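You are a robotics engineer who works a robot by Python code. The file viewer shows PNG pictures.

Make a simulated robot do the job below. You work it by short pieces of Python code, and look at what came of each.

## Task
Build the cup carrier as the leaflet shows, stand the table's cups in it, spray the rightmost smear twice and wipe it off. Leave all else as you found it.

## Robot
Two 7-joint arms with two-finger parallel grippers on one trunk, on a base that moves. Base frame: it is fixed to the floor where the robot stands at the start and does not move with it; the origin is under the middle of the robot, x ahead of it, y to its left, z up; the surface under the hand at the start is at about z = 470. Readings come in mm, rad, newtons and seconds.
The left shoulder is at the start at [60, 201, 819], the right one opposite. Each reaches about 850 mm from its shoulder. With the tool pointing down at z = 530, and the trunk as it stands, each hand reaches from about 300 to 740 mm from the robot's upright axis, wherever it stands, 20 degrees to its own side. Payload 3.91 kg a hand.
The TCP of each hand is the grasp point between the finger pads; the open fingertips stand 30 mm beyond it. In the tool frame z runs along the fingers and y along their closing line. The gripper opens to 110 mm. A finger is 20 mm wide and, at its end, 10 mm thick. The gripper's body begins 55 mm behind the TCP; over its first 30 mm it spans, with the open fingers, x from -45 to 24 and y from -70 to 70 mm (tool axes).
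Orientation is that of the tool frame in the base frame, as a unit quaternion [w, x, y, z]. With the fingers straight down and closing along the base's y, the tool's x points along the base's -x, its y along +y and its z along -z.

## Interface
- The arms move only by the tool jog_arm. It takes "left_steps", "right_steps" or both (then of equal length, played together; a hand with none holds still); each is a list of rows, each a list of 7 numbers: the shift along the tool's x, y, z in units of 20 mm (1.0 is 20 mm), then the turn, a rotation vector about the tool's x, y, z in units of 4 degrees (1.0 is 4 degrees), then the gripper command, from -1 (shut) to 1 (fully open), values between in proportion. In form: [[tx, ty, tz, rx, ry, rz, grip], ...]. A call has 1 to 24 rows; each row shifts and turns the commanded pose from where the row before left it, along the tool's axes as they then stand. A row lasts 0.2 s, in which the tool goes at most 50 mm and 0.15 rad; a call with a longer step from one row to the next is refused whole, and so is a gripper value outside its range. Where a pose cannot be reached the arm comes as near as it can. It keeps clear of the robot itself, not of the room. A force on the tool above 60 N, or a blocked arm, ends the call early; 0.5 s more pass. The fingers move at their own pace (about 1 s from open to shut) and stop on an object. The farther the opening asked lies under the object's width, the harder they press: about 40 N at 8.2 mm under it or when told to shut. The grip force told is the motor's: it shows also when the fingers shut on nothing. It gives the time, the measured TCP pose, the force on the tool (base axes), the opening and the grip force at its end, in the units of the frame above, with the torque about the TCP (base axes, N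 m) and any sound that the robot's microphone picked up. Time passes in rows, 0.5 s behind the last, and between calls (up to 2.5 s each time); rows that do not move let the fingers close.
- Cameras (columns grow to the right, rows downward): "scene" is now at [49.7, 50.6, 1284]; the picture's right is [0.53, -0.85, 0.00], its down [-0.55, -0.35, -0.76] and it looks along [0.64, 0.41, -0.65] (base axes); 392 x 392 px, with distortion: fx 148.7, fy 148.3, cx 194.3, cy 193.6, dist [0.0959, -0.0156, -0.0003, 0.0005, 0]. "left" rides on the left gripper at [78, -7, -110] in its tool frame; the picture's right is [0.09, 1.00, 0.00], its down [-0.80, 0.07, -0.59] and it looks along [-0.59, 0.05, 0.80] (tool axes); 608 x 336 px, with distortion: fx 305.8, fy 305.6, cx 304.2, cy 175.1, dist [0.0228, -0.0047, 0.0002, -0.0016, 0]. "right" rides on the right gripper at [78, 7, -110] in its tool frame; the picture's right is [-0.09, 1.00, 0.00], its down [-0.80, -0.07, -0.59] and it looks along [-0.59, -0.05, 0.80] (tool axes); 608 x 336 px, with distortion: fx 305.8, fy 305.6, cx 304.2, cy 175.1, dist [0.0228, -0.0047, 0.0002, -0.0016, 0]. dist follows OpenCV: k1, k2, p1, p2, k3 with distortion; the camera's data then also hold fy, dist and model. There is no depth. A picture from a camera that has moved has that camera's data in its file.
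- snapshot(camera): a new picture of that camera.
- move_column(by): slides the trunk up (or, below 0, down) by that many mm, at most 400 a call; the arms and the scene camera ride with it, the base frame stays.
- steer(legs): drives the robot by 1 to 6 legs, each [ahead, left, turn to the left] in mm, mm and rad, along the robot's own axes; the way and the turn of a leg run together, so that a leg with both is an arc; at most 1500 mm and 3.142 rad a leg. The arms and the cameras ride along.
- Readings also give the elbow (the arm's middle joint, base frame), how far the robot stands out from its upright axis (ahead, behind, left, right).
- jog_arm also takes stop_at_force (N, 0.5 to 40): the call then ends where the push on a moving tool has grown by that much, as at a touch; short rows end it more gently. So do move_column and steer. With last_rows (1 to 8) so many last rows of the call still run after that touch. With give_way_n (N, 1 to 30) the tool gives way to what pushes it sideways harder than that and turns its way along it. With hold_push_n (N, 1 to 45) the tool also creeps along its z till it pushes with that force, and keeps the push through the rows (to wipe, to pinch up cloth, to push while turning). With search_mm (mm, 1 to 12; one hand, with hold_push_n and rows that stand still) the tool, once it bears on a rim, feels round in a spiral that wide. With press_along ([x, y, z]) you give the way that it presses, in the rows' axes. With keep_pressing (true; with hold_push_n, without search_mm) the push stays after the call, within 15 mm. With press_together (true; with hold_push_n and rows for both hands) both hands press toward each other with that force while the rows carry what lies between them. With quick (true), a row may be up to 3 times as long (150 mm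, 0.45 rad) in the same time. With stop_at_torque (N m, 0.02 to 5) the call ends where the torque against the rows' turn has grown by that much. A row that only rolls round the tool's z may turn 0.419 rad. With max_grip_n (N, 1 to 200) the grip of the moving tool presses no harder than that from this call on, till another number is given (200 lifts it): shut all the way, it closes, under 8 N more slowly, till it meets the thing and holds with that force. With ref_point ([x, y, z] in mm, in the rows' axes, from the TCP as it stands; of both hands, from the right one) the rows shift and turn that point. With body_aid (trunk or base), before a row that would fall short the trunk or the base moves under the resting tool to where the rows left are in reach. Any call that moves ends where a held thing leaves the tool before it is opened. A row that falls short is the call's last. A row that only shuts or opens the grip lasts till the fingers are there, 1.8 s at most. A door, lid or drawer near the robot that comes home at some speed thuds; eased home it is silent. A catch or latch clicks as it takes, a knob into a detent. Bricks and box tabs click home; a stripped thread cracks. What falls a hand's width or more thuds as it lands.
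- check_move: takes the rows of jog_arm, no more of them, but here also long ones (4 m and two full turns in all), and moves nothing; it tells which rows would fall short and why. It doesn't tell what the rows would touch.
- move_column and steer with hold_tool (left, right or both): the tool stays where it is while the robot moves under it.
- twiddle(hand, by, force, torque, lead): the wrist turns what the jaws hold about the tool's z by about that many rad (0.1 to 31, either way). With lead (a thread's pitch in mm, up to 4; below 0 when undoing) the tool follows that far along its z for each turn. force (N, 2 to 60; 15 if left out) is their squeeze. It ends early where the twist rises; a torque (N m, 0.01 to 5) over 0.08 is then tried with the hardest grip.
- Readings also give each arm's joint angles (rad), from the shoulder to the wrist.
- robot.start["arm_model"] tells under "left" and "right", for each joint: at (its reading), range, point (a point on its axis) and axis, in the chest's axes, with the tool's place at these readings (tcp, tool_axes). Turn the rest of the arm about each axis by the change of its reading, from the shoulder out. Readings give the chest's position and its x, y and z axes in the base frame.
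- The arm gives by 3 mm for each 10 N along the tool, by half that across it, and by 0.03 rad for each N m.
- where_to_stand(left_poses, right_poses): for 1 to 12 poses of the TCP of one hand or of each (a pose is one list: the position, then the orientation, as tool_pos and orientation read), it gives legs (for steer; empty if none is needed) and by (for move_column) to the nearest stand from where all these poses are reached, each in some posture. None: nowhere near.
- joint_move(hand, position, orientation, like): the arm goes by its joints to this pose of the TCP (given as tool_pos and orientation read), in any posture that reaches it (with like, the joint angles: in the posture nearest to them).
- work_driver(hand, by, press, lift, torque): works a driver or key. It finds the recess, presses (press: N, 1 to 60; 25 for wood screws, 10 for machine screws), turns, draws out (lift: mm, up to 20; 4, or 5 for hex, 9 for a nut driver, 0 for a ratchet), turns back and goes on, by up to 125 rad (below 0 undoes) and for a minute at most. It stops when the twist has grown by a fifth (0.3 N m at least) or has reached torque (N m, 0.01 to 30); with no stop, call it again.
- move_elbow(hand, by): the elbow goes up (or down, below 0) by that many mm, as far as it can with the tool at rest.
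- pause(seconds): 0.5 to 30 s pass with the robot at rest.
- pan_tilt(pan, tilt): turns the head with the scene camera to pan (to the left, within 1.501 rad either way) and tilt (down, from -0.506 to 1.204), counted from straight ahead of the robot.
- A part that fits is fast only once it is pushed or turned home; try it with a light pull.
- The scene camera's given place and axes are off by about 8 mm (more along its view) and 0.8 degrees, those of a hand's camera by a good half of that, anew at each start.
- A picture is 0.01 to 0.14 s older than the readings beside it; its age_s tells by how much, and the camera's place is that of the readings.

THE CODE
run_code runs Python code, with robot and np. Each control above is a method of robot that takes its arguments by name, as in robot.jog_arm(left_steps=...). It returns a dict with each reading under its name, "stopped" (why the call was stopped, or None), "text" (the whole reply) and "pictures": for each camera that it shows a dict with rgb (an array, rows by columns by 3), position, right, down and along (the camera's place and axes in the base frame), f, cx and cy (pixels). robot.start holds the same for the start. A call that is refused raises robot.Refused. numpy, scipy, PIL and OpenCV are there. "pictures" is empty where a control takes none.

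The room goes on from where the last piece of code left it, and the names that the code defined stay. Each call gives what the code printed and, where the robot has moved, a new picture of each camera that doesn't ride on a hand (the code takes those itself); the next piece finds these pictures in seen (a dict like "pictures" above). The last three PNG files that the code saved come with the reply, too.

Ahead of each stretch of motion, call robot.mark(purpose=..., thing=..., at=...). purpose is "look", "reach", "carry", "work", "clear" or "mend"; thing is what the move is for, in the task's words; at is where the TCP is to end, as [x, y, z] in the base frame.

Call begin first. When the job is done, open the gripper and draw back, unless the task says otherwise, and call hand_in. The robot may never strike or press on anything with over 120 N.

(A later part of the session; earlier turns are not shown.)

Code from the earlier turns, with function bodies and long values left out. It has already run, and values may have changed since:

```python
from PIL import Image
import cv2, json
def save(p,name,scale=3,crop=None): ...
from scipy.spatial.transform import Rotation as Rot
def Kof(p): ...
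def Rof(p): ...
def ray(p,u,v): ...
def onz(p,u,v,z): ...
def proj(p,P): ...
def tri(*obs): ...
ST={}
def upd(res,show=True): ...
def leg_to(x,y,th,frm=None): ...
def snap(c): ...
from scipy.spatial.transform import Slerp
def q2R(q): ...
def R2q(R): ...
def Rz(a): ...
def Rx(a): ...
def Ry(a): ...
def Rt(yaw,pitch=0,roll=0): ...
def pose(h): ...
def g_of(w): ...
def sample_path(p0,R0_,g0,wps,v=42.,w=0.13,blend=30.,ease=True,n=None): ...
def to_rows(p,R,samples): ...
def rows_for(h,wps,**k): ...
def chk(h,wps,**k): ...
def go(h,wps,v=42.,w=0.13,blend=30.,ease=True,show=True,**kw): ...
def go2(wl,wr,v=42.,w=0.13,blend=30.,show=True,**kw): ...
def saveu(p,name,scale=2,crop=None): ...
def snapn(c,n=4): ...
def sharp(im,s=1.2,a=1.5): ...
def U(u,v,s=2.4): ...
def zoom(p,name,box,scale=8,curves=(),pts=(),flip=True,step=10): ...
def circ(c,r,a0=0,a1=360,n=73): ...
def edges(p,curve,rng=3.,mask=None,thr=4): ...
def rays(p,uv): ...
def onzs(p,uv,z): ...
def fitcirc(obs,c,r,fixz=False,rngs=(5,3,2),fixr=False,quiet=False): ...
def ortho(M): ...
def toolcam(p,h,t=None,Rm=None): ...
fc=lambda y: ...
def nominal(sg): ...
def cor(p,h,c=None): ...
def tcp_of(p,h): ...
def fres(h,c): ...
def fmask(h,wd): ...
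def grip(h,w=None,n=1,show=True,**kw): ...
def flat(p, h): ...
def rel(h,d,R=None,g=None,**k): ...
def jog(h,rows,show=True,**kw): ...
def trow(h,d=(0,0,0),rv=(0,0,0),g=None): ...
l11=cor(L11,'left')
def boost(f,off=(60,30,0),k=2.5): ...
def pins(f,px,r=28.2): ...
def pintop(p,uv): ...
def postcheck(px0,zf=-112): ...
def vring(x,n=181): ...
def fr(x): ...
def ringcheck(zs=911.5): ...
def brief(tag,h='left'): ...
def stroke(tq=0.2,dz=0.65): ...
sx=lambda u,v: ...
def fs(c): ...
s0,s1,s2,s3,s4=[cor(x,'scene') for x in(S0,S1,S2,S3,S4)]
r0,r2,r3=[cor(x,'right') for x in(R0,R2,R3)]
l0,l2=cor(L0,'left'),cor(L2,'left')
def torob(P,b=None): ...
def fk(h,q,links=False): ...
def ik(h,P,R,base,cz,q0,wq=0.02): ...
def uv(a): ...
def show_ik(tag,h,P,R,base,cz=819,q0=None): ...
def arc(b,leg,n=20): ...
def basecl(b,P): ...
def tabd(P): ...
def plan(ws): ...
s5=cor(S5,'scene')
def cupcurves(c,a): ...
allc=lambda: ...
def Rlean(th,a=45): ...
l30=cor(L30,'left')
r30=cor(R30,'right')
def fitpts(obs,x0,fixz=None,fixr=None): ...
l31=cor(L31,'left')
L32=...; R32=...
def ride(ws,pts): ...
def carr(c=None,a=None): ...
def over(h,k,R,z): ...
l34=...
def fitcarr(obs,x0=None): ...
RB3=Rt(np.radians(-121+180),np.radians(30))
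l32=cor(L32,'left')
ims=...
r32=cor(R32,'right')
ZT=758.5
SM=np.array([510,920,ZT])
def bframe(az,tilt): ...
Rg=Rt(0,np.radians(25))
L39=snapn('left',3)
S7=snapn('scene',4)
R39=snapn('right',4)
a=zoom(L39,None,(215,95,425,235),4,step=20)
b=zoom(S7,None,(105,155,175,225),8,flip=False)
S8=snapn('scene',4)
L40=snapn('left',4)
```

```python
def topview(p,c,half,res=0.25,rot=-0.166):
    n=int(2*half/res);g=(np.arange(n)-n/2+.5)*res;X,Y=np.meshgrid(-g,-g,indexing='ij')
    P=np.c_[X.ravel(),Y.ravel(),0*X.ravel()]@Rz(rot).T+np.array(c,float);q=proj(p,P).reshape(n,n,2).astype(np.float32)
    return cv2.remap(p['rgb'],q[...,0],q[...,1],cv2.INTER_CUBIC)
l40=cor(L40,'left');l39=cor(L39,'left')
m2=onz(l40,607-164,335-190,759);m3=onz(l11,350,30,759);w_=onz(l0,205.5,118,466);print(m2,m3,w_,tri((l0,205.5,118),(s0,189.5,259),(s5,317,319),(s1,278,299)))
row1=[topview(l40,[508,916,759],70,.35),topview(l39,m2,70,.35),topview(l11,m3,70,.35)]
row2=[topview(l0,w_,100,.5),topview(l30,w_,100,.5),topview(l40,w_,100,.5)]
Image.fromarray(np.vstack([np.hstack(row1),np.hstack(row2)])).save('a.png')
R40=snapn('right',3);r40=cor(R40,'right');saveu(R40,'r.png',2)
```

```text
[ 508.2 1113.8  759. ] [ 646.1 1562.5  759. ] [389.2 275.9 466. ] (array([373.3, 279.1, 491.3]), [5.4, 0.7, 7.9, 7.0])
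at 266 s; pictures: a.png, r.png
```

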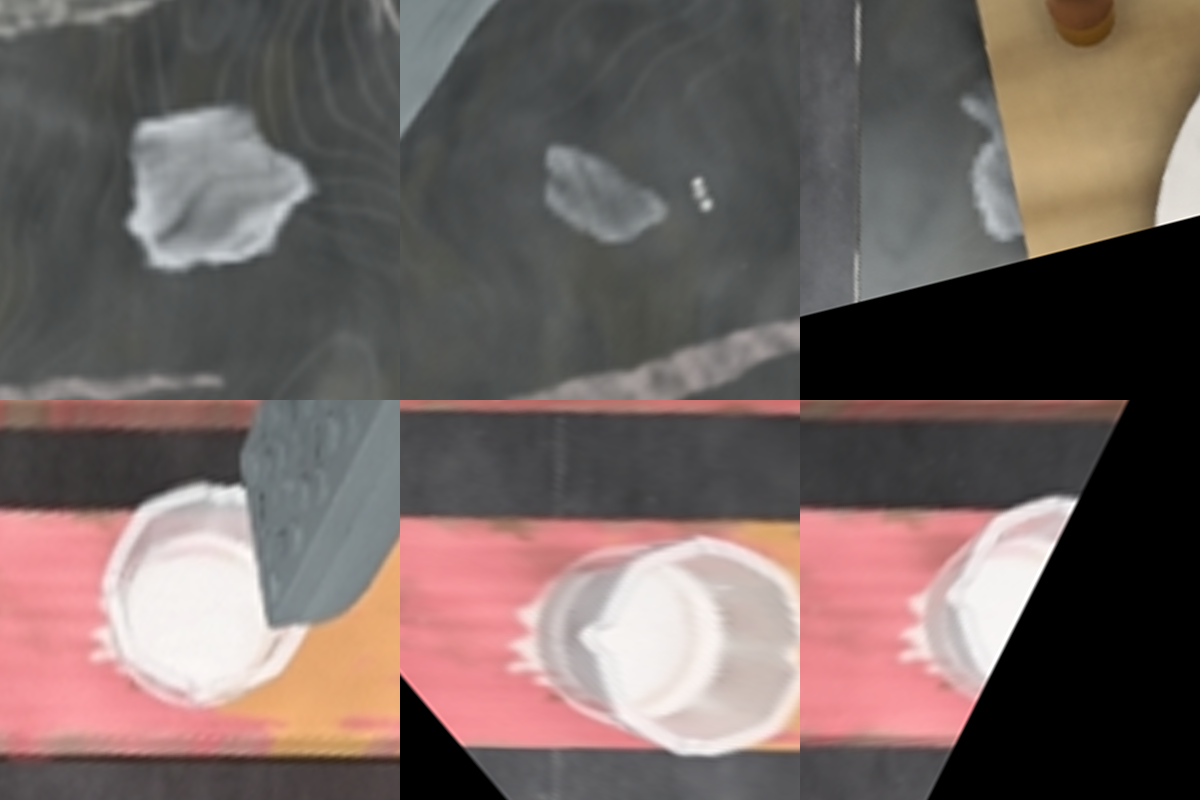

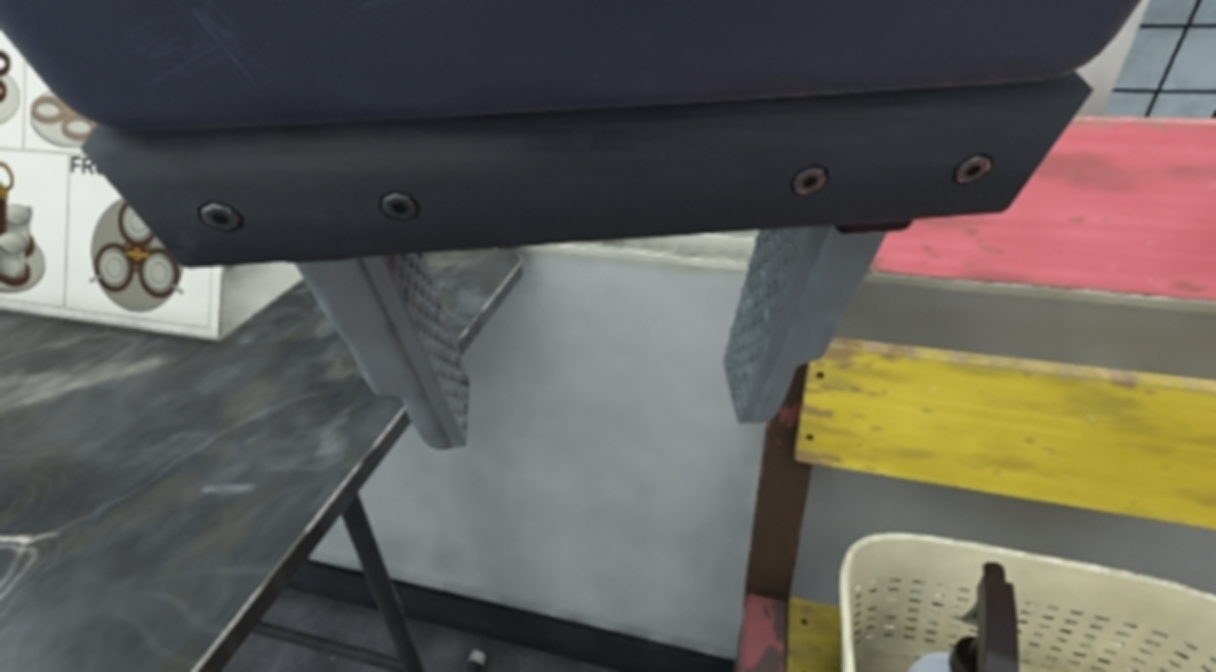

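```python
r39=cor(R39,'right');c=[680,830,759]
Image.fromarray(np.hstack([topview(r39,c,300,1.2),topview(r40,c,300,1.2),topview(r30,c,300,1.2)])).save('a.png')
BT=np.array([643,292,0.]);az0=-21
Rg=Rt(0,np.radians(28));Rb=bframe(az0,0)@Rg
gb=BT+[0,0,668]-6*uv(az0)
t_=chk('right',[(gb-105*Rb[:,2],Rb,g_of(64)),(gb,Rb)])['text']
if 'every row' in t_:
    go('right',[(gb-105*Rb[:,2]+[-12,4,0],Rb,g_of(64))])
    R41=snapn('right',4);r41=cor(R41,'right');zoom(r41,'r.png',(0,0,608,240),2.3,[circ(BT+[0,0,616],15)],[[596.4,309.5,639.9],[691,274.2,658.4]],step=20)
    print(ST['right_joint angles'])
zoom(l40,'l.png',(0,130,110,235),8,step=5)
```

```text
11 every row is in reach
stopped: None
  left [324.6, 919.4, 1048.1] [0.002, 0.092, 0.996, 0.001] F [0.7, -0.1, -0.7] T [0.0, -0.01, 0.0] w 80.9 0.1
  right [579.9, 314.3, 759.6] [0.237, 0.176, 0.954, -0.045] F [-0.2, 0.5, -0.4] T [0.0, 0.0, 0.01] w 66.0 0.0
  base [70.1, 703.1, 0.487] chest [68.4, 702.1, 817.6] t 268.1
  > right joints allow a turn about the tool's z of: [3.142, -2.793]
[0.747, -0.009, -0.293, 1.963, -0.157, 0.407, -0.122]
at 268 s; pictures: scene, a.png, r.png, l.png
```

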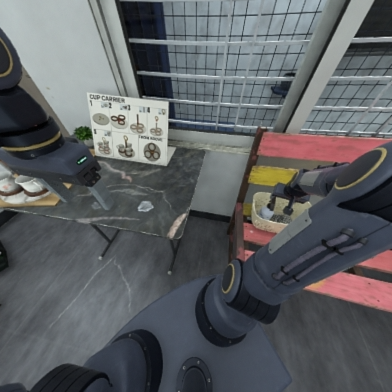

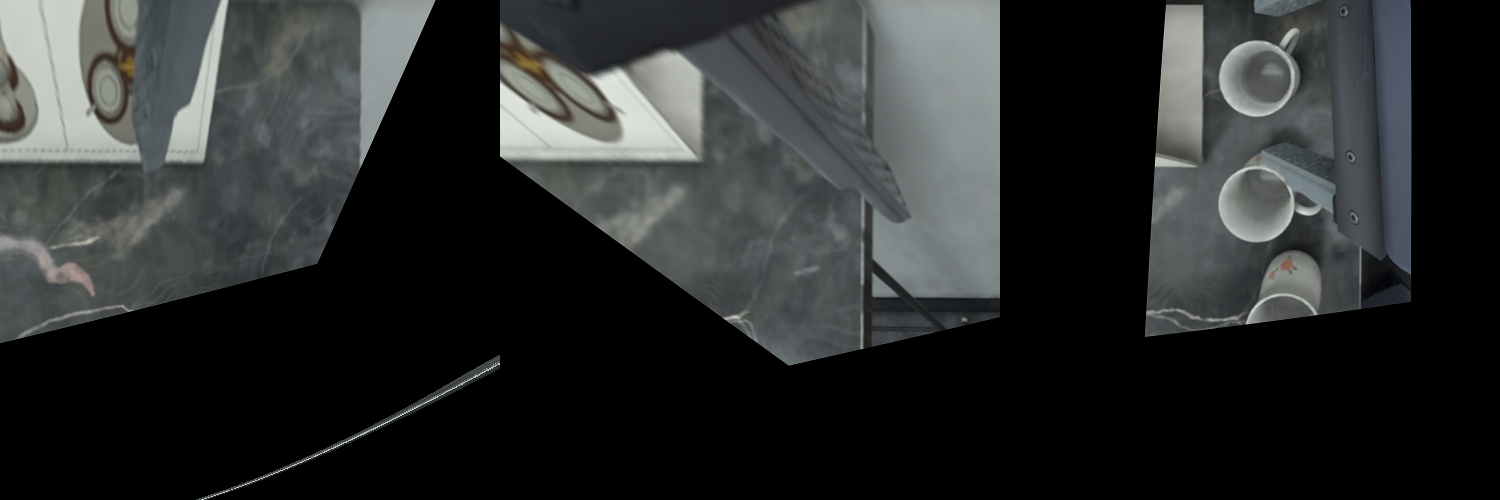

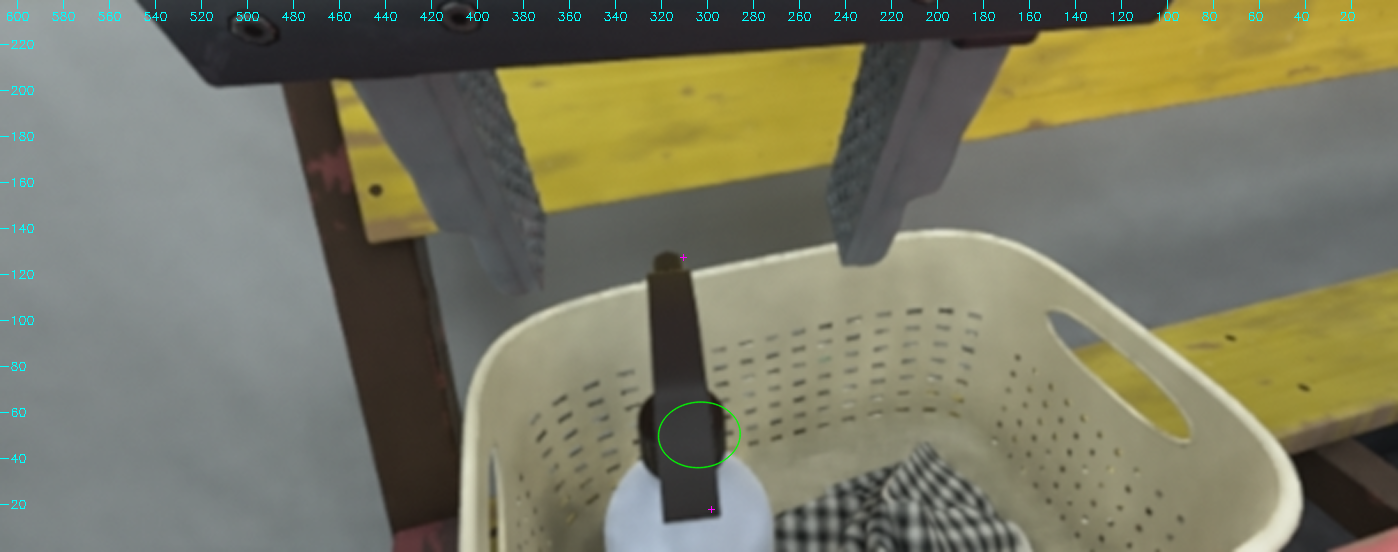

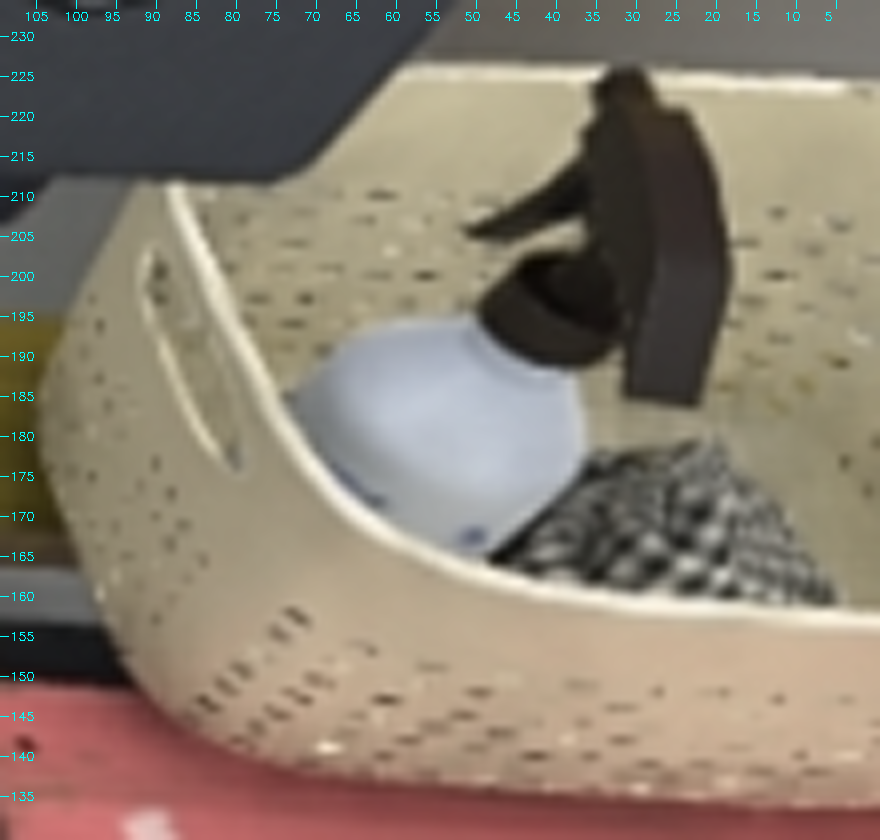

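```python
tail=tri((r41,306.8,13.7),(l40,26.8,184.2),(r0,504.5,104.5),(l31,157.5,154.5),(l32,162,155));print('tail',tail)
noz=tri((r41,317.5,126),(l40,31.5,224),(l30,214.3,166.5),(r40,607-496,335-283.5));print('noz',noz)
print('front top',tri((r41,316.5,120.7),(l40,27,220.3),(l30,205.5,166.5)))
print('trigger',tri((l40,49.5,205),(l30,216.5,143),(s1,363,282.3)))
colr=tri((l40,41,196),(r41,311,53),(r0,479,125.5),(l32,176,155));print('collar',colr)
print('hump',tri((l40,22.8,200),(r0,502,130),(l32,170,167.5)))
print('tail width',np.linalg.norm(onz(r41,319,12.5,tail[0][2])-onz(r41,294.6,15,tail[0][2])),'front width',np.linalg.norm(onz(r41,326,120,665)-onz(r41,307.5,121.5,665)))
a_=onz(r41,306.8,13.7,tail[0][2]);b_=onz(r41,317.5,126,noz[0][2]);d=b_-a_;az0=np.degrees(np.arctan2(d[1],d[0]));print(a_,b_,az0)
def planeview(p,o,e1,e2,rng1,rng2,res=.3):
    a,b=np.meshgrid(np.arange(*rng1,res),np.arange(rng2[1],rng2[0],-res));P=np.array(o)+a.reshape(-1,1)*e1+b.reshape(-1,1)*e2
    q=proj(p,P).reshape(*a.shape,2).astype(np.float32);im=cv2.remap(p['rgb'],q[...,0],q[...,1],cv2.INTER_CUBIC)
    for t in range(int(np.ceil(rng1[0]/20))*20,int(rng1[1]),20):
        x=int((t-rng1[0])/res);cv2.line(im,(x,0),(x,8),(0,255,255));cv2.putText(im,str(t),(x-10,20),0,.4,(0,255,255))
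    for t in range(int(np.ceil(rng2[0]/20))*20,int(rng2[1]),20):
        y=int((rng2[1]-t)/res);cv2.line(im,(0,y),(8,y),(0,255,255));cv2.putText(im,str(t),(10,y+4),0,.4,(0,255,255))
    return im
BT=a_+uv(az0)*np.dot(colr[0]-a_,uv(az0));BT[2]=0;print(BT)
Z=np.array([0,0,1.])
Image.fromarray(np.vstack([np.hstack([planeview(p_,BT,uv(az0),Z,(-70,70),(560,690)) for p_ in pp]) for pp in((l30,l31,l32),(l40,r0,s1))])).save('a.png')
```

```text
tail (array([596.3, 311.9, 640. ]), [3.8, 0.3, 3.1, 0.8, 3.6])
noz (array([688.8, 281.6, 661.8]), [1.1, 2.6, 1.3, 1.0])
front top (array([670.4, 287.9, 669.4]), [1.0, 1.6, 0.8])
trigger (array([688.5, 273.8, 598.3]), [1.8, 1.3, 0.8])
collar (array([641.8, 294.6, 619.8]), [4.5, 4.4, 4.3, 6.8])
hump (array([624.5, 301.1, 664. ]), [4.5, 1.9, 2.9])
tail width 16.050849557660445 front width 16.146553878708293
[596.2 315.8 640. ] [687.4 282.7 661.8] -20.005037147605915
[643.3 298.7   0. ]
at 268 s; pictures: a.png
```

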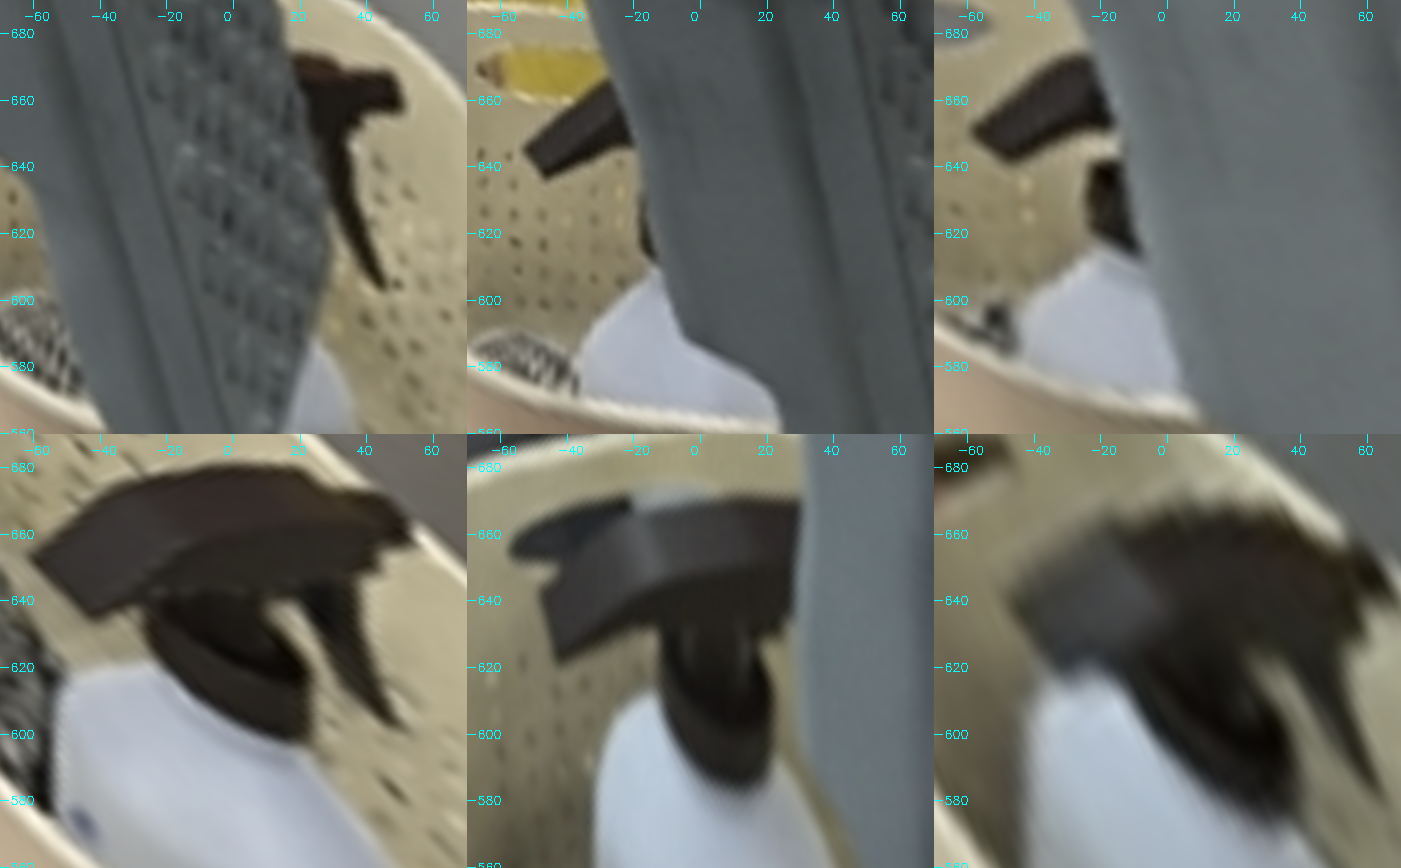

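```python
Rb=bframe(az0,0)@Rg
tip=BT+[0,0,650.5]+6*uv(az0);gb=tip-30*Rb[:,2];print(gb)
robot.mark(purpose="reach",thing="spray bottle",at=list(map(float,gb)))
go('right',[(gb-40*Rb[:,2],Rb,g_of(48)),(gb,Rb,g_of(40))],v=22,blend=15)
R42=snapn('right',4);r42=cor(R42,'right');L42=snapn('left',4);l42=cor(L42,'left')
el=np.cross(Z,uv(az0))
prof=lambda s_:np.array([BT+a*uv(az0)+[0,0,z]+s_*el for a,z in((-50,640),(-20,665),(10,670),(29,669))])
zoom(boost(r42,(0,0,0),2),'r.png',(200,0,420,220),4,[prof(8),prof(-8),circ(BT+[0,0,630],15.5)],step=20)
zoom(boost(l42,(0,0,0),1.6),'l.png',(0,160,80,240),10,step=5)
```

```text
[635.7 301.5 677. ]
stopped: None
  left [325.0, 919.3, 1048.0] [0.002, 0.092, 0.996, 0.001] F [0.7, -0.5, -0.8] T [-0.01, 0.01, -0.01] w 80.9 0.1
  right [635.2, 302.7, 676.7] [0.237, 0.17, 0.956, -0.042] F [1.3, 0.0, 0.3] T [0.03, 0.0, -0.01] w 39.6 0.0
  base [70.1, 703.1, 0.487] chest [68.6, 702.0, 817.6] t 270.2
  > right joints allow a turn about the tool's z of: [4.189, -3.665]
at 270 s; pictures: scene, r.png, l.png
```

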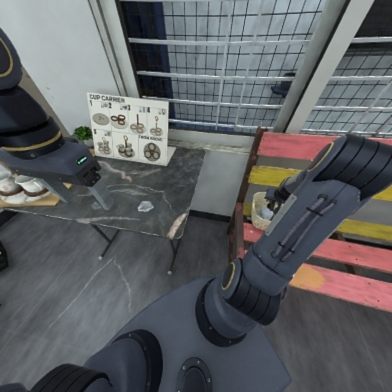

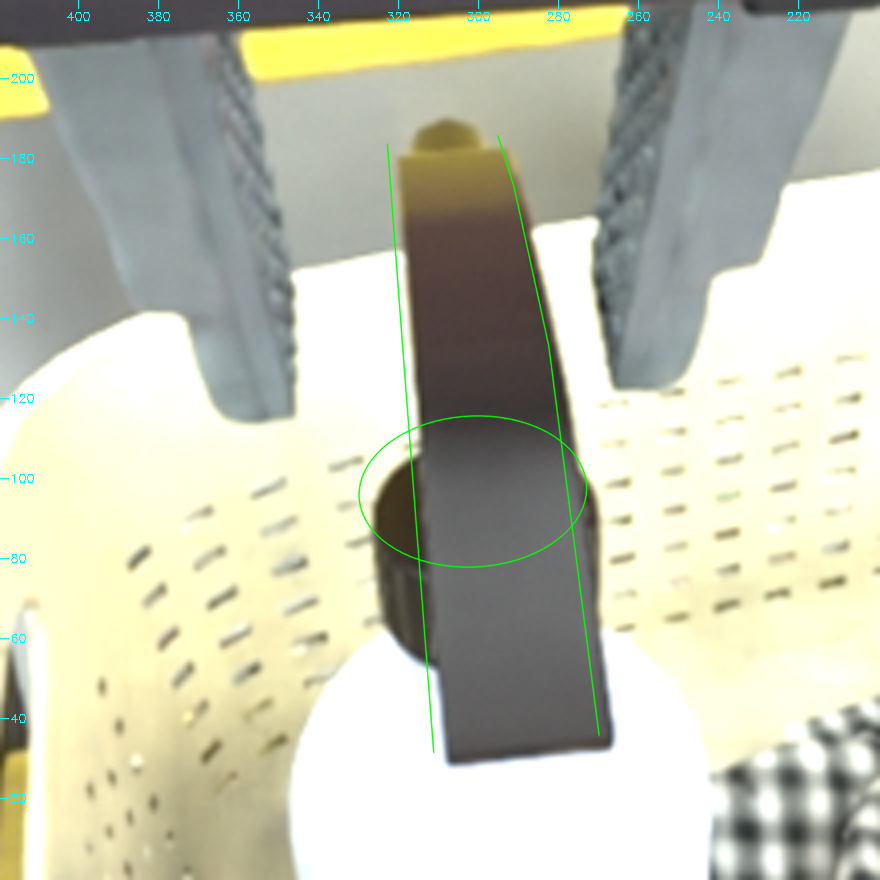

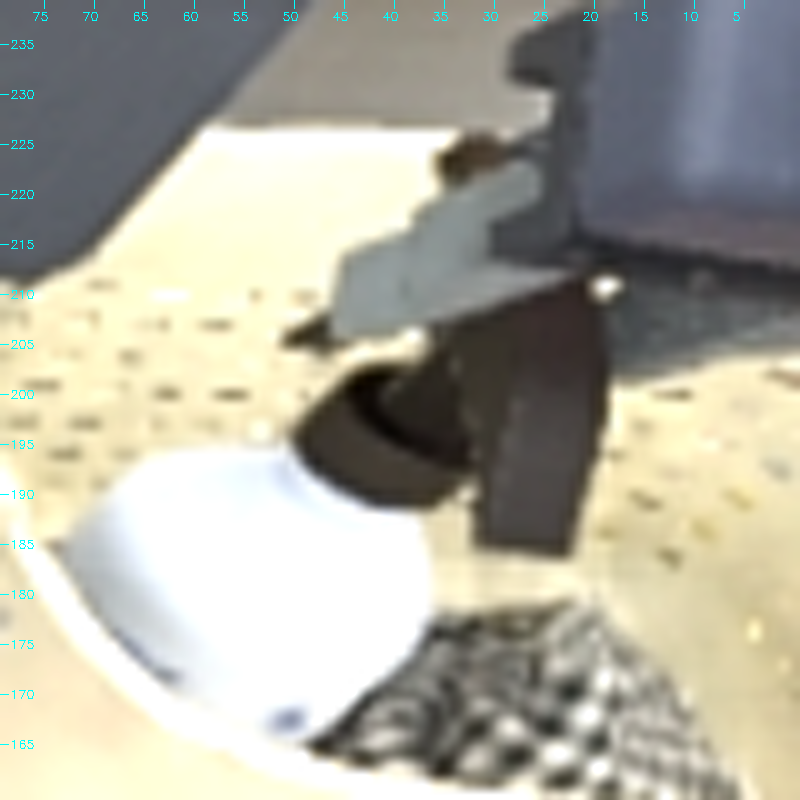

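```python
print(tri((r41,306.8,13.7),(r42,287,30.7),(l40,26.8,184.2)),tri((r41,316.5,120.7),(r42,306.3,181.5)),tri((r41,317.5,129.5),(r42,307.5,189.8)))
print('collar',fitcirc([(r42,20,85,None),(r41,10,85,None),(r41,-120,-75,None)],BT+[0,0,625]-1.3*el,15.5,rngs=(4,2)))
jog('right',[trow('right',-2.2*el+[0,0,-2],g=g_of(32))]+[trow('right',g=-1)]*3,max_grip_n=200)
gb0,Rb0=pose('right');R43=snapn('right',3);r43=cor(R43,'right');F0=np.array(ST['right_wrist_force'])
print(ST['text'])
if 13<ST['right_gripper_width']<18.5:
    robot.mark(purpose="carry",thing="spray bottle",at=[400.,880.,930.])
    go('right',[(gb0+[0,0,185],Rb0)],v=30)
    R44=snapn('right',3);L44=snapn('left',3);l44=cor(L44,'left');S44=snapn('scene',3)
    Image.fromarray(np.hstack([zoom(boost(x,(0,0,0),1.6),None,(230,0,380,220),4,step=20) for x in(R43,R44)])).save('r.png')
    zoom(S44,'a.png',(235,140,315,240),9,flip=False)
```

```text
(array([593.5, 316.5, 643.4]), [0.4, 1.1, 0.8]) (array([675.3, 286. , 664.6]), [0.7, 0.7]) (array([689.2, 280.8, 663.8]), [0.9, 0.9])
circle [657.11, 292.9, 612.36, 16.25] n [21, 23, 15] med 0.35
collar [657.1 292.9 612.4  16.3]
stopped: None
  left [325.0, 919.3, 1048.0] [0.002, 0.092, 0.996, 0.001] F [-0.7, -0.3, 0.2] T [0.0, 0.03, -0.03] w 80.9 0.1
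  right [634.2, 298.7, 675.3] [0.24, 0.17, 0.955, -0.04] F [-0.9, -0.8, 0.0] T [0.0, 0.0, 0.0] w 16.3 39.9
  base [70.1, 703.1, 0.487] chest [68.6, 702.0, 817.6] t 271.5
  > right joints allow a turn about the tool's z of: [4.363, -3.665]
time: 271.5
left_tool_pos: [325.0, 919.3, 1048.0]
left_orientation: [0.002, 0.092, 0.996, 0.001]
left_wrist_force: [-0.7, -0.3, 0.2]
left_mean force: [-0.2, 0.28, -0.2]
left_torque: [0.0, 0.03, -0.03]
left_gripper_width: 80.9
left_grip_force: 0.1
left_joint angles: [-0.565, 0.216, 0.291, 1.253, -0.312, 1.932, 0.103]
left_elbow: [42.7, 1004.2, 1141.4]
right_tool_pos: [634.2, 298.7, 675.3]
right_orientation: [0.24, 0.17, 0.955, -0.04]
right_wrist_force: [-0.9, -0.8, 0.0]
right_mean force: [-0.03, -0.19, -0.05]
right_torque: [0.0, 0.0, 0.0]
right_gripper_width: 16.3
right_grip_force: 39.9
right_joint angles: [0.888, 0.304, -0.188, 1.838, 0.063, 0.22, -0.318]
right_elbow: [362.7, 421.7, 1094.4]
right joints allow a turn about the tool's z of: [4.363, -3.665]
trunk travel left (down, up): [-263.0, 327.0]
robot x, y, heading: [70.1, 703.1, 0.487]
stands out: [383.0, 287.0, 358.0, 656.0]
chest position: [68.6, 702.0, 817.6]
chest axes: [[0.881, 0.4731, -0.0011], [-0.4731, 0.881, 0.001], [0.0014, -0.0004, 1.0]]
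head pan, tilt: [-0.449, 0.848]
stopped: None
  left [324.9, 919.3, 1048.0] [0.002, 0.092, 0.996, 0.001] F [0.5, 1.2, -0.1] T [0.03, -0.01, 0.0] w 80.9 0.0
  right [635.4, 301.4, 860.1] [0.239, 0.17, 0.955, -0.04] F [-0.3, 0.6, -2.6] T [0.04, 0.01, 0.02] w 16.3 39.4
  base [70.1, 703.1, 0.487] chest [68.6, 702.0, 817.6] t 273.5
  > right joints allow a turn about the tool's z of: [2.967, -2.793]
at 274 s; pictures: scene, r.png, a.png
```

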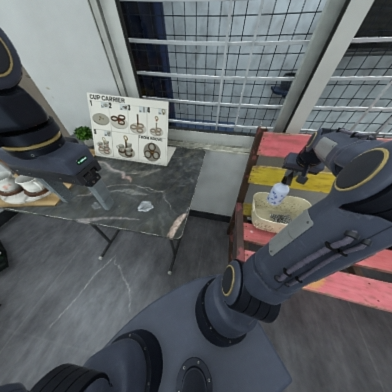

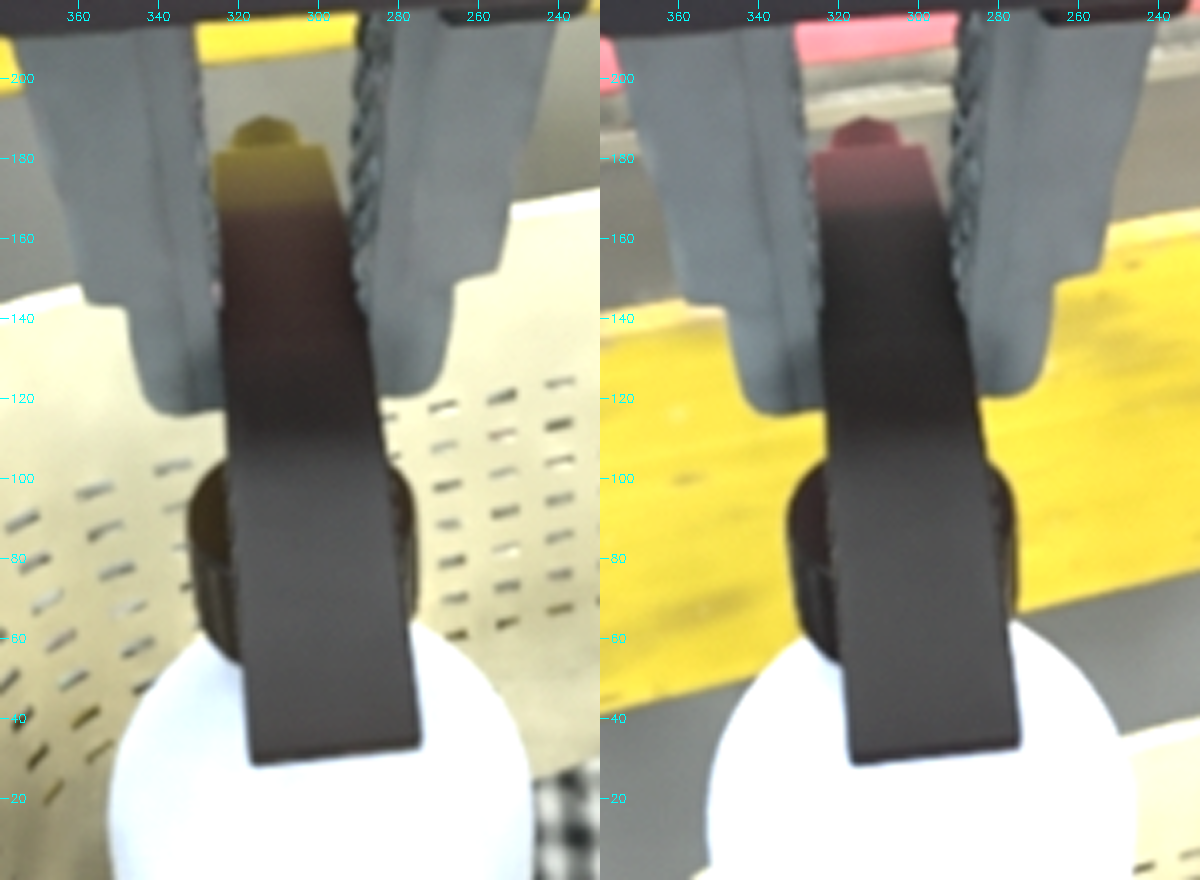

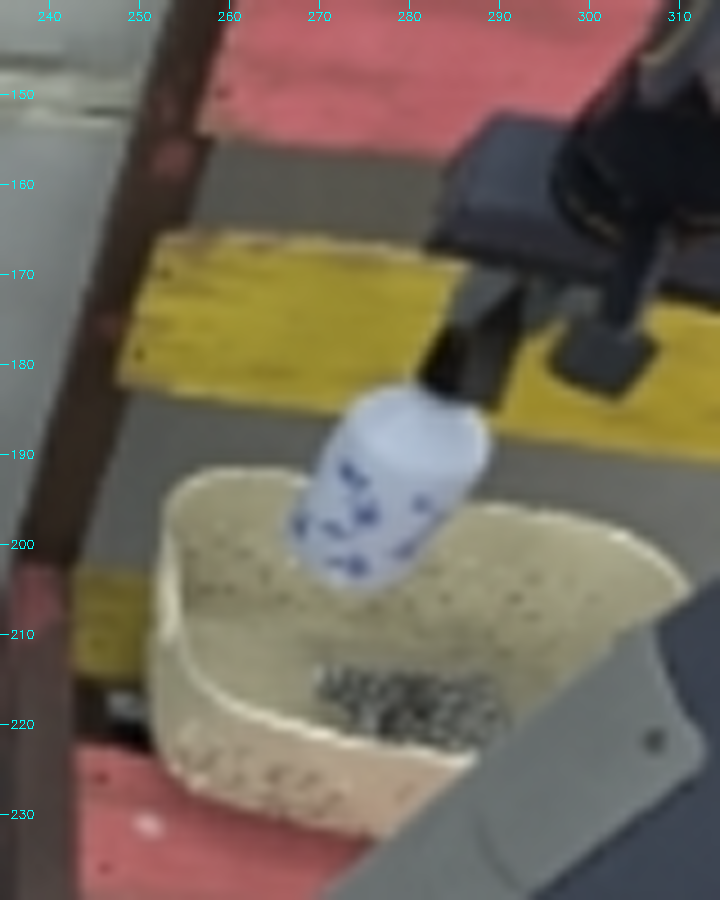

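```python
SM=np.array([508,916,759.])
Ob=BT-1.3*el;Fb0=bframe(az0,0)
t43,R43_=tcp_of(R43,'right');gmean=(gb0+t43)/2
gb_b=Fb0.T@(gmean-Ob);Rg_b=Fb0.T@Rb0;NOZ=np.array([49,0,661.]);print(gb_b)
def bpose(az,tilt,d):
    F=bframe(az,tilt);return SM-d*F[:,0]-F@NOZ,F
def bnow():
    p_,R_=pose('right');F=R_@Rg_b.T;return p_-F@gb_b,F
O,F=bpose(20,50,160)
def Rtrig(F,sg=1): return np.c_[sg*F[:,2],np.cross(-F[:,1],sg*F[:,2]),-F[:,1]]
for sg in(1,-1): print(sg,np.degrees(Rot.from_matrix(pose('left')[1].T@Rtrig(F,sg)).magnitude()))
wr=[([540,530,1000],bframe(-3,10)@Rg_b),([430,780,985],bframe(14,36)@Rg_b),(O+F@gb_b,F@Rg_b)]
pre=O+F@[12,115,614]
Rm=Slerp([0,1],Rot.from_matrix([pose('left')[1],Rtrig(F)]))(0.5).as_matrix()
wl=[([330,1040,980],Rm,g_of(88)),(pre,Rtrig(F),g_of(88))];print(O+F@gb_b,pre,'bottom',O+F@[33,0,470])
n=max(len(rows_for('left',wl,v=36,w=.1)),len(rows_for('right',wr,v=36,w=.1)));m=min(n,24);t_=robot.check_move(left_steps=rows_for('left',wl,n=m,v=36,w=.1),right_steps=rows_for('right',wr,n=m,v=36,w=.1))['text'];print(n,t_)
chk('left',wl+[(O+F@[12,12,614],Rtrig(F))]);
```

```text
[ -8.2  -0.8 675.6]
1 173.50616077311975
-1 90.37336772109207
[387.5 871.3 934.8] [315.8 968.4 879.7] bottom [264.2 827.3 771.1]
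32 left hand would fall short: row 4, 5, 6, 7, 8, 9, 10, 11, 12, 13, 15 (row 4: joint 6 at its end (1 is at the shoulder); short by 12.0 mm and 0.14 rad; another posture of the arm reaches the last pose; with body_aid the robot looks for a place from which the rows are in reach)
24 left hand would fall short: row 3, 4, 5, 6, 7, 8, 9, 10, 11, 12 (row 3: joint 6 at its end (1 is at the shoulder); short by 4.0 mm and 0.052 rad; another posture of the arm reaches the last pose; with body_aid the robot looks for a place from which the rows are in reach)
at 274 s; pictures: scene
```

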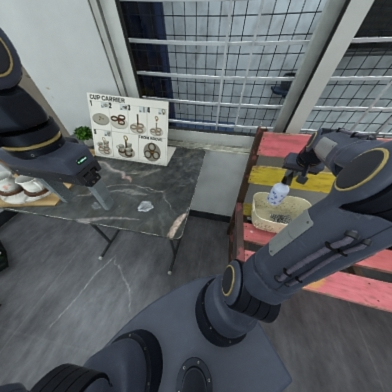

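```python
RT=Rtrig(F,-1);Rm=Slerp([0,1],Rot.from_matrix([pose('left')[1],RT]))(0.5).as_matrix()
wl=[([330,1020,950],Rm,g_of(92)),(pre,RT,g_of(92))]
n=max(len(rows_for('left',wl,v=38,w=.1)),len(rows_for('right',wr,v=38,w=.1)));m=min(n,24);t_=robot.check_move(left_steps=rows_for('left',wl,n=m,v=38,w=.1),right_steps=rows_for('right',wr,n=m,v=38,w=.1))['text'];print(n,t_)
if 'every row' in t_:
    robot.mark(purpose="carry",thing="spray bottle",at=list(map(float,O+F@gb_b)))
    go2(wl,wr,v=38,w=.1,blend=60)
    R45=snapn('right',3);L45=snapn('left',4);l45=cor(L45,'left');r45=cor(R45,'right');S45=snapn('scene',3)
    O1,F1=bnow()
    bp=lambda O,F,s_=0:[O+np.array([[a,s_,z] for a,z in c])@F.T for c in(((-50,640),(-20,665),(10,670),(29,669),(49,661)),((28,650),(36,622),(46,602)),((-16,625),(16,625),(16,607),(-16,607),(-16,625)))]
    zoom(boost(l45,(0,0,0),1.5),'l.png',(0,0,608,240),2.4,bp(O1,F1),[SM],step=20)
    zoom(boost(r45,(0,0,0),1.5),'r.png',(130,0,480,240),3,[],[SM],step=20)
    zoom(S45,'a.png',(40,110,240,300),5,flip=False,step=20)
```

```text
19 every row is in reach
stopped: None
  left [315.0, 971.1, 878.7] [0.352, 0.125, 0.698, -0.611] F [0.3, 0.2, -0.3] T [-0.06, 0.01, 0.0] w 92.1 0.0
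  right [386.4, 870.3, 932.5] [-0.187, -0.168, 0.967, -0.033] F [-0.1, 0.2, -2.5] T [0.08, -0.27, -0.04] w 16.3 39.8
  base [70.1, 703.1, 0.487] chest [69.1, 702.6, 817.5] t 278.5
  > left joints allow a turn about the tool's z of: [1.396, -4.538]
  > right joints allow a turn about the tool's z of: [2.094, -4.363]
at 279 s; pictures: scene, l.png, r.png, a.png
```

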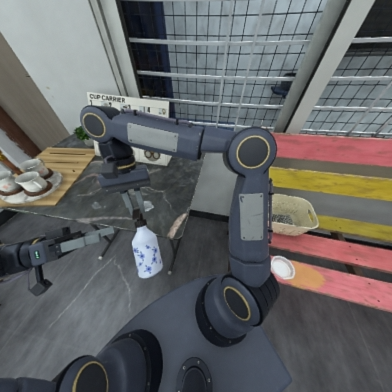

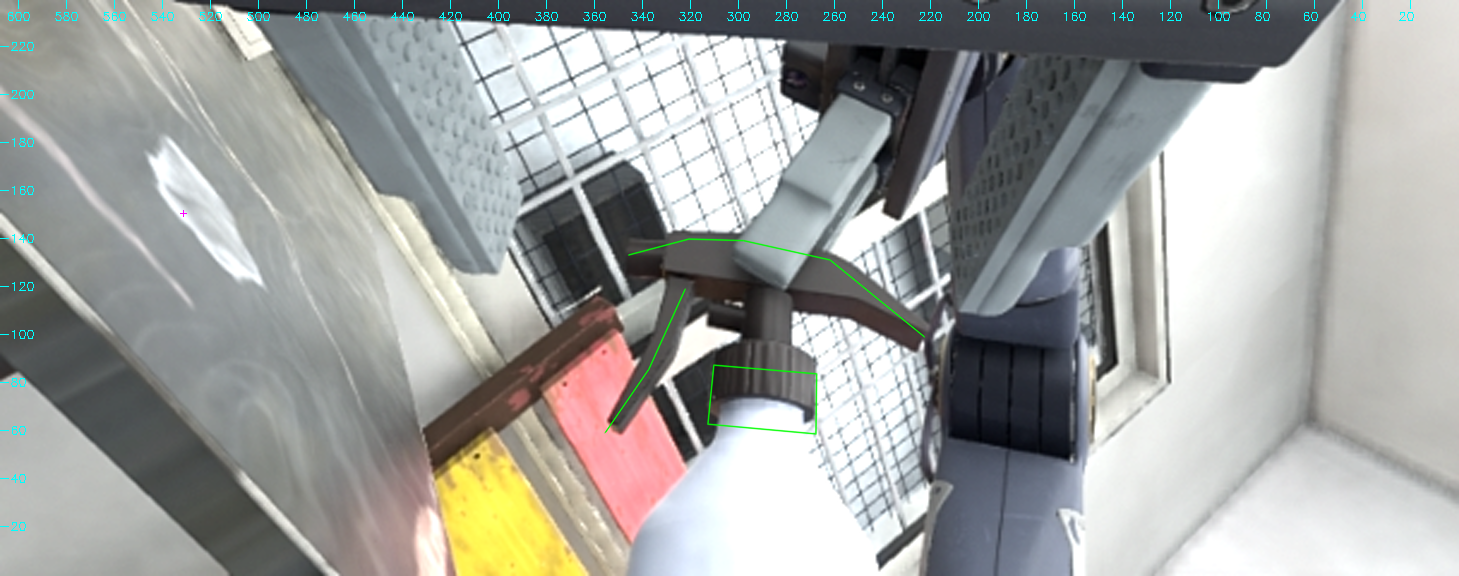

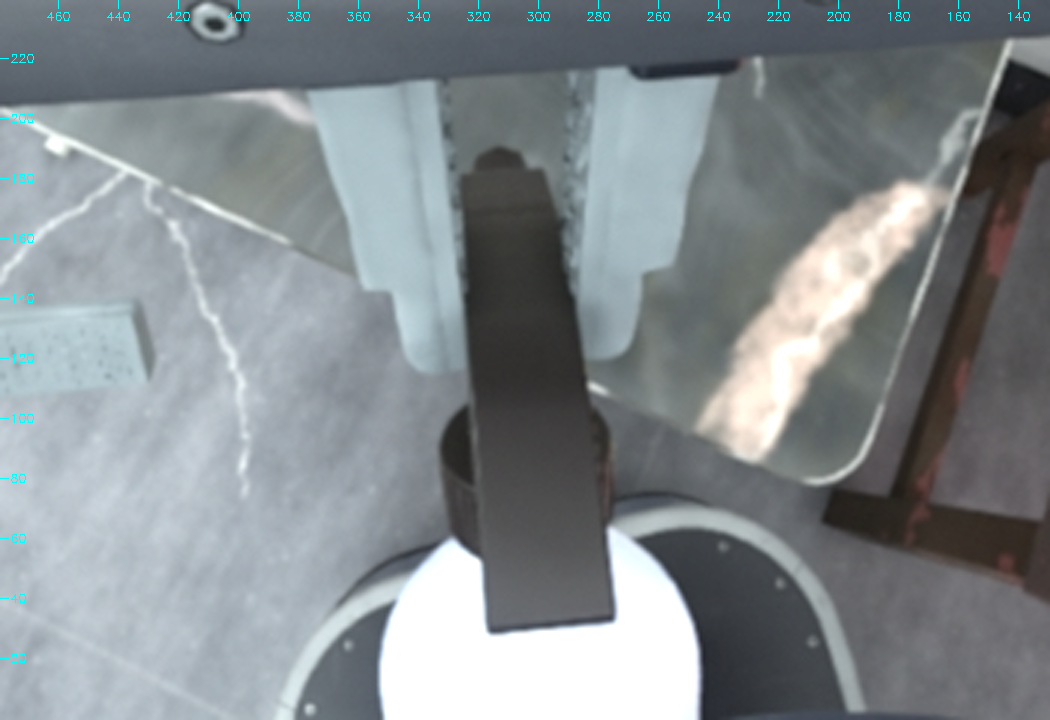

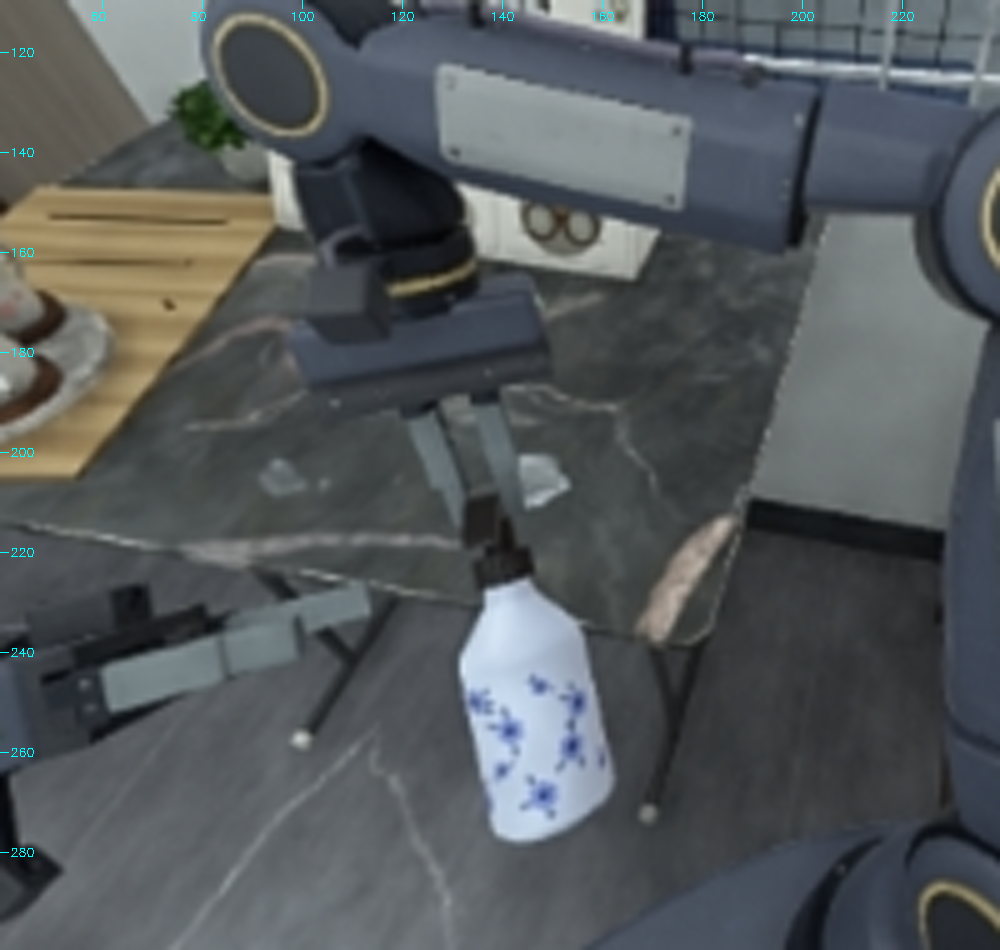

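```python
im=planeview(boost(l45,(0,0,0),2.0),O1,F1[:,0],F1[:,2],(-65,65),(570,690),res=.13);Image.fromarray(im).save('a.png')
tl,Rl_=tcp_of(L45,'left');print('left tcp in bottle frame',F1.T@(tl-O1),F1.T@(pose('left')[0]-O1),'smear',F1.T@(SM-O1))
```

```text
left tcp in bottle frame [ 10.4 118.2 617.9] [ 11.8 118.5 616.3] smear [208.2   1.  663.8]
at 279 s; pictures: a.png
```

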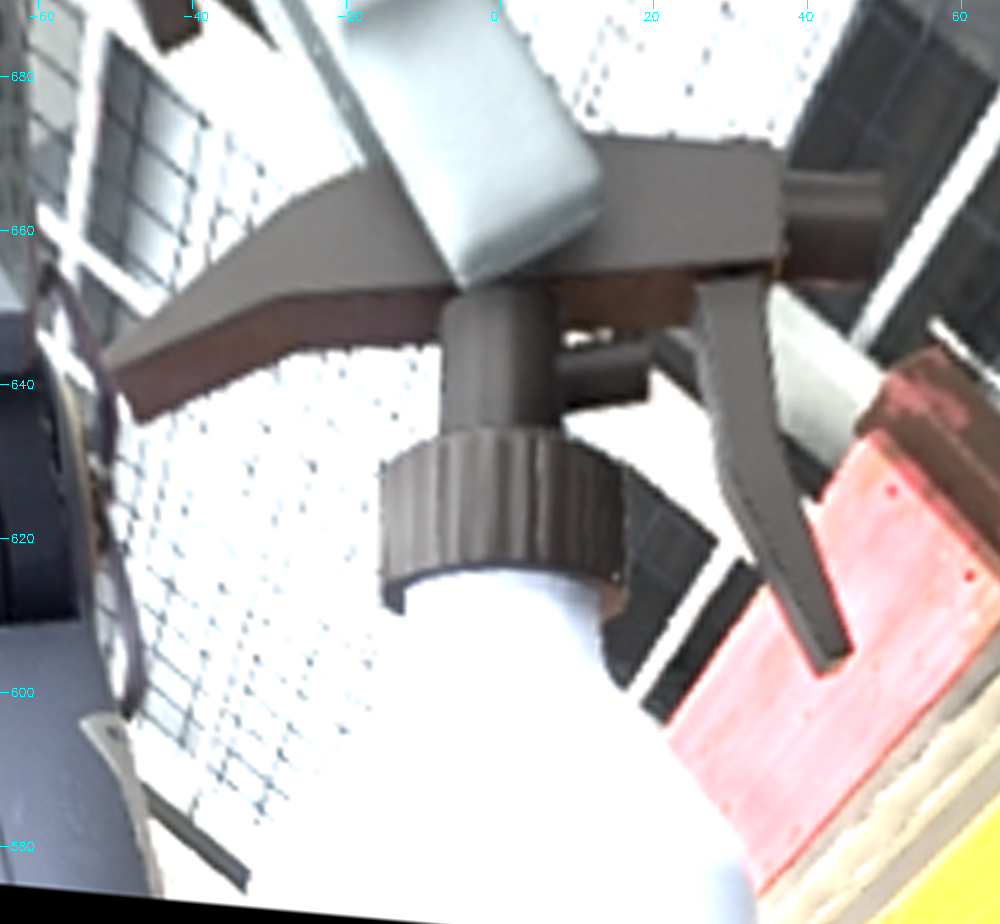

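```python
p_=pose('left')[0];tgt=p_+F1@[-5.7,-108,-5]
robot.mark(purpose="reach",thing="spray bottle's trigger",at=list(map(float,tgt)))
go('left',[(p_+F1@[-5.7,-55,-5],RT,g_of(94)),(tgt,RT,g_of(94))],v=20,blend=10)
L46=snapn('left',4);l46=cor(L46,'left');R46=snapn('right',3);S46=snapn('scene',4);O1,F1=bnow()
tl,Rl_=tcp_of(L46,'left');print('left tcp in bottle frame',F1.T@(tl-O1),F1.T@(pose('left')[0]-O1))
Image.fromarray(planeview(boost(l46,(0,0,0),2.0),O1,F1[:,0],F1[:,2],(-65,65),(570,690),res=.13)).save('a.png')
zoom(boost(R46,(0,0,0),1.5),'r.png',(130,0,480,240),3,step=20)
```

```text
stopped: None
  left [346.0, 866.3, 880.7] [0.353, 0.123, 0.695, -0.614] F [0.6, -0.3, 0.3] T [0.0, -0.03, 0.01] w 92.1 0.1
  right [386.5, 870.1, 932.5] [-0.187, -0.168, 0.967, -0.032] F [-0.3, 0.3, -2.2] T [0.06, -0.25, 0.01] w 16.3 39.6
  base [70.1, 703.1, 0.487] chest [69.1, 702.4, 817.5] t 280.3
  > left joints allow a turn about the tool's z of: [1.396, -4.538]
left tcp in bottle frame [  5.4   8.7 613.9] [  6.2   9.5 612.1]
at 280 s; pictures: scene, a.png, r.png
```

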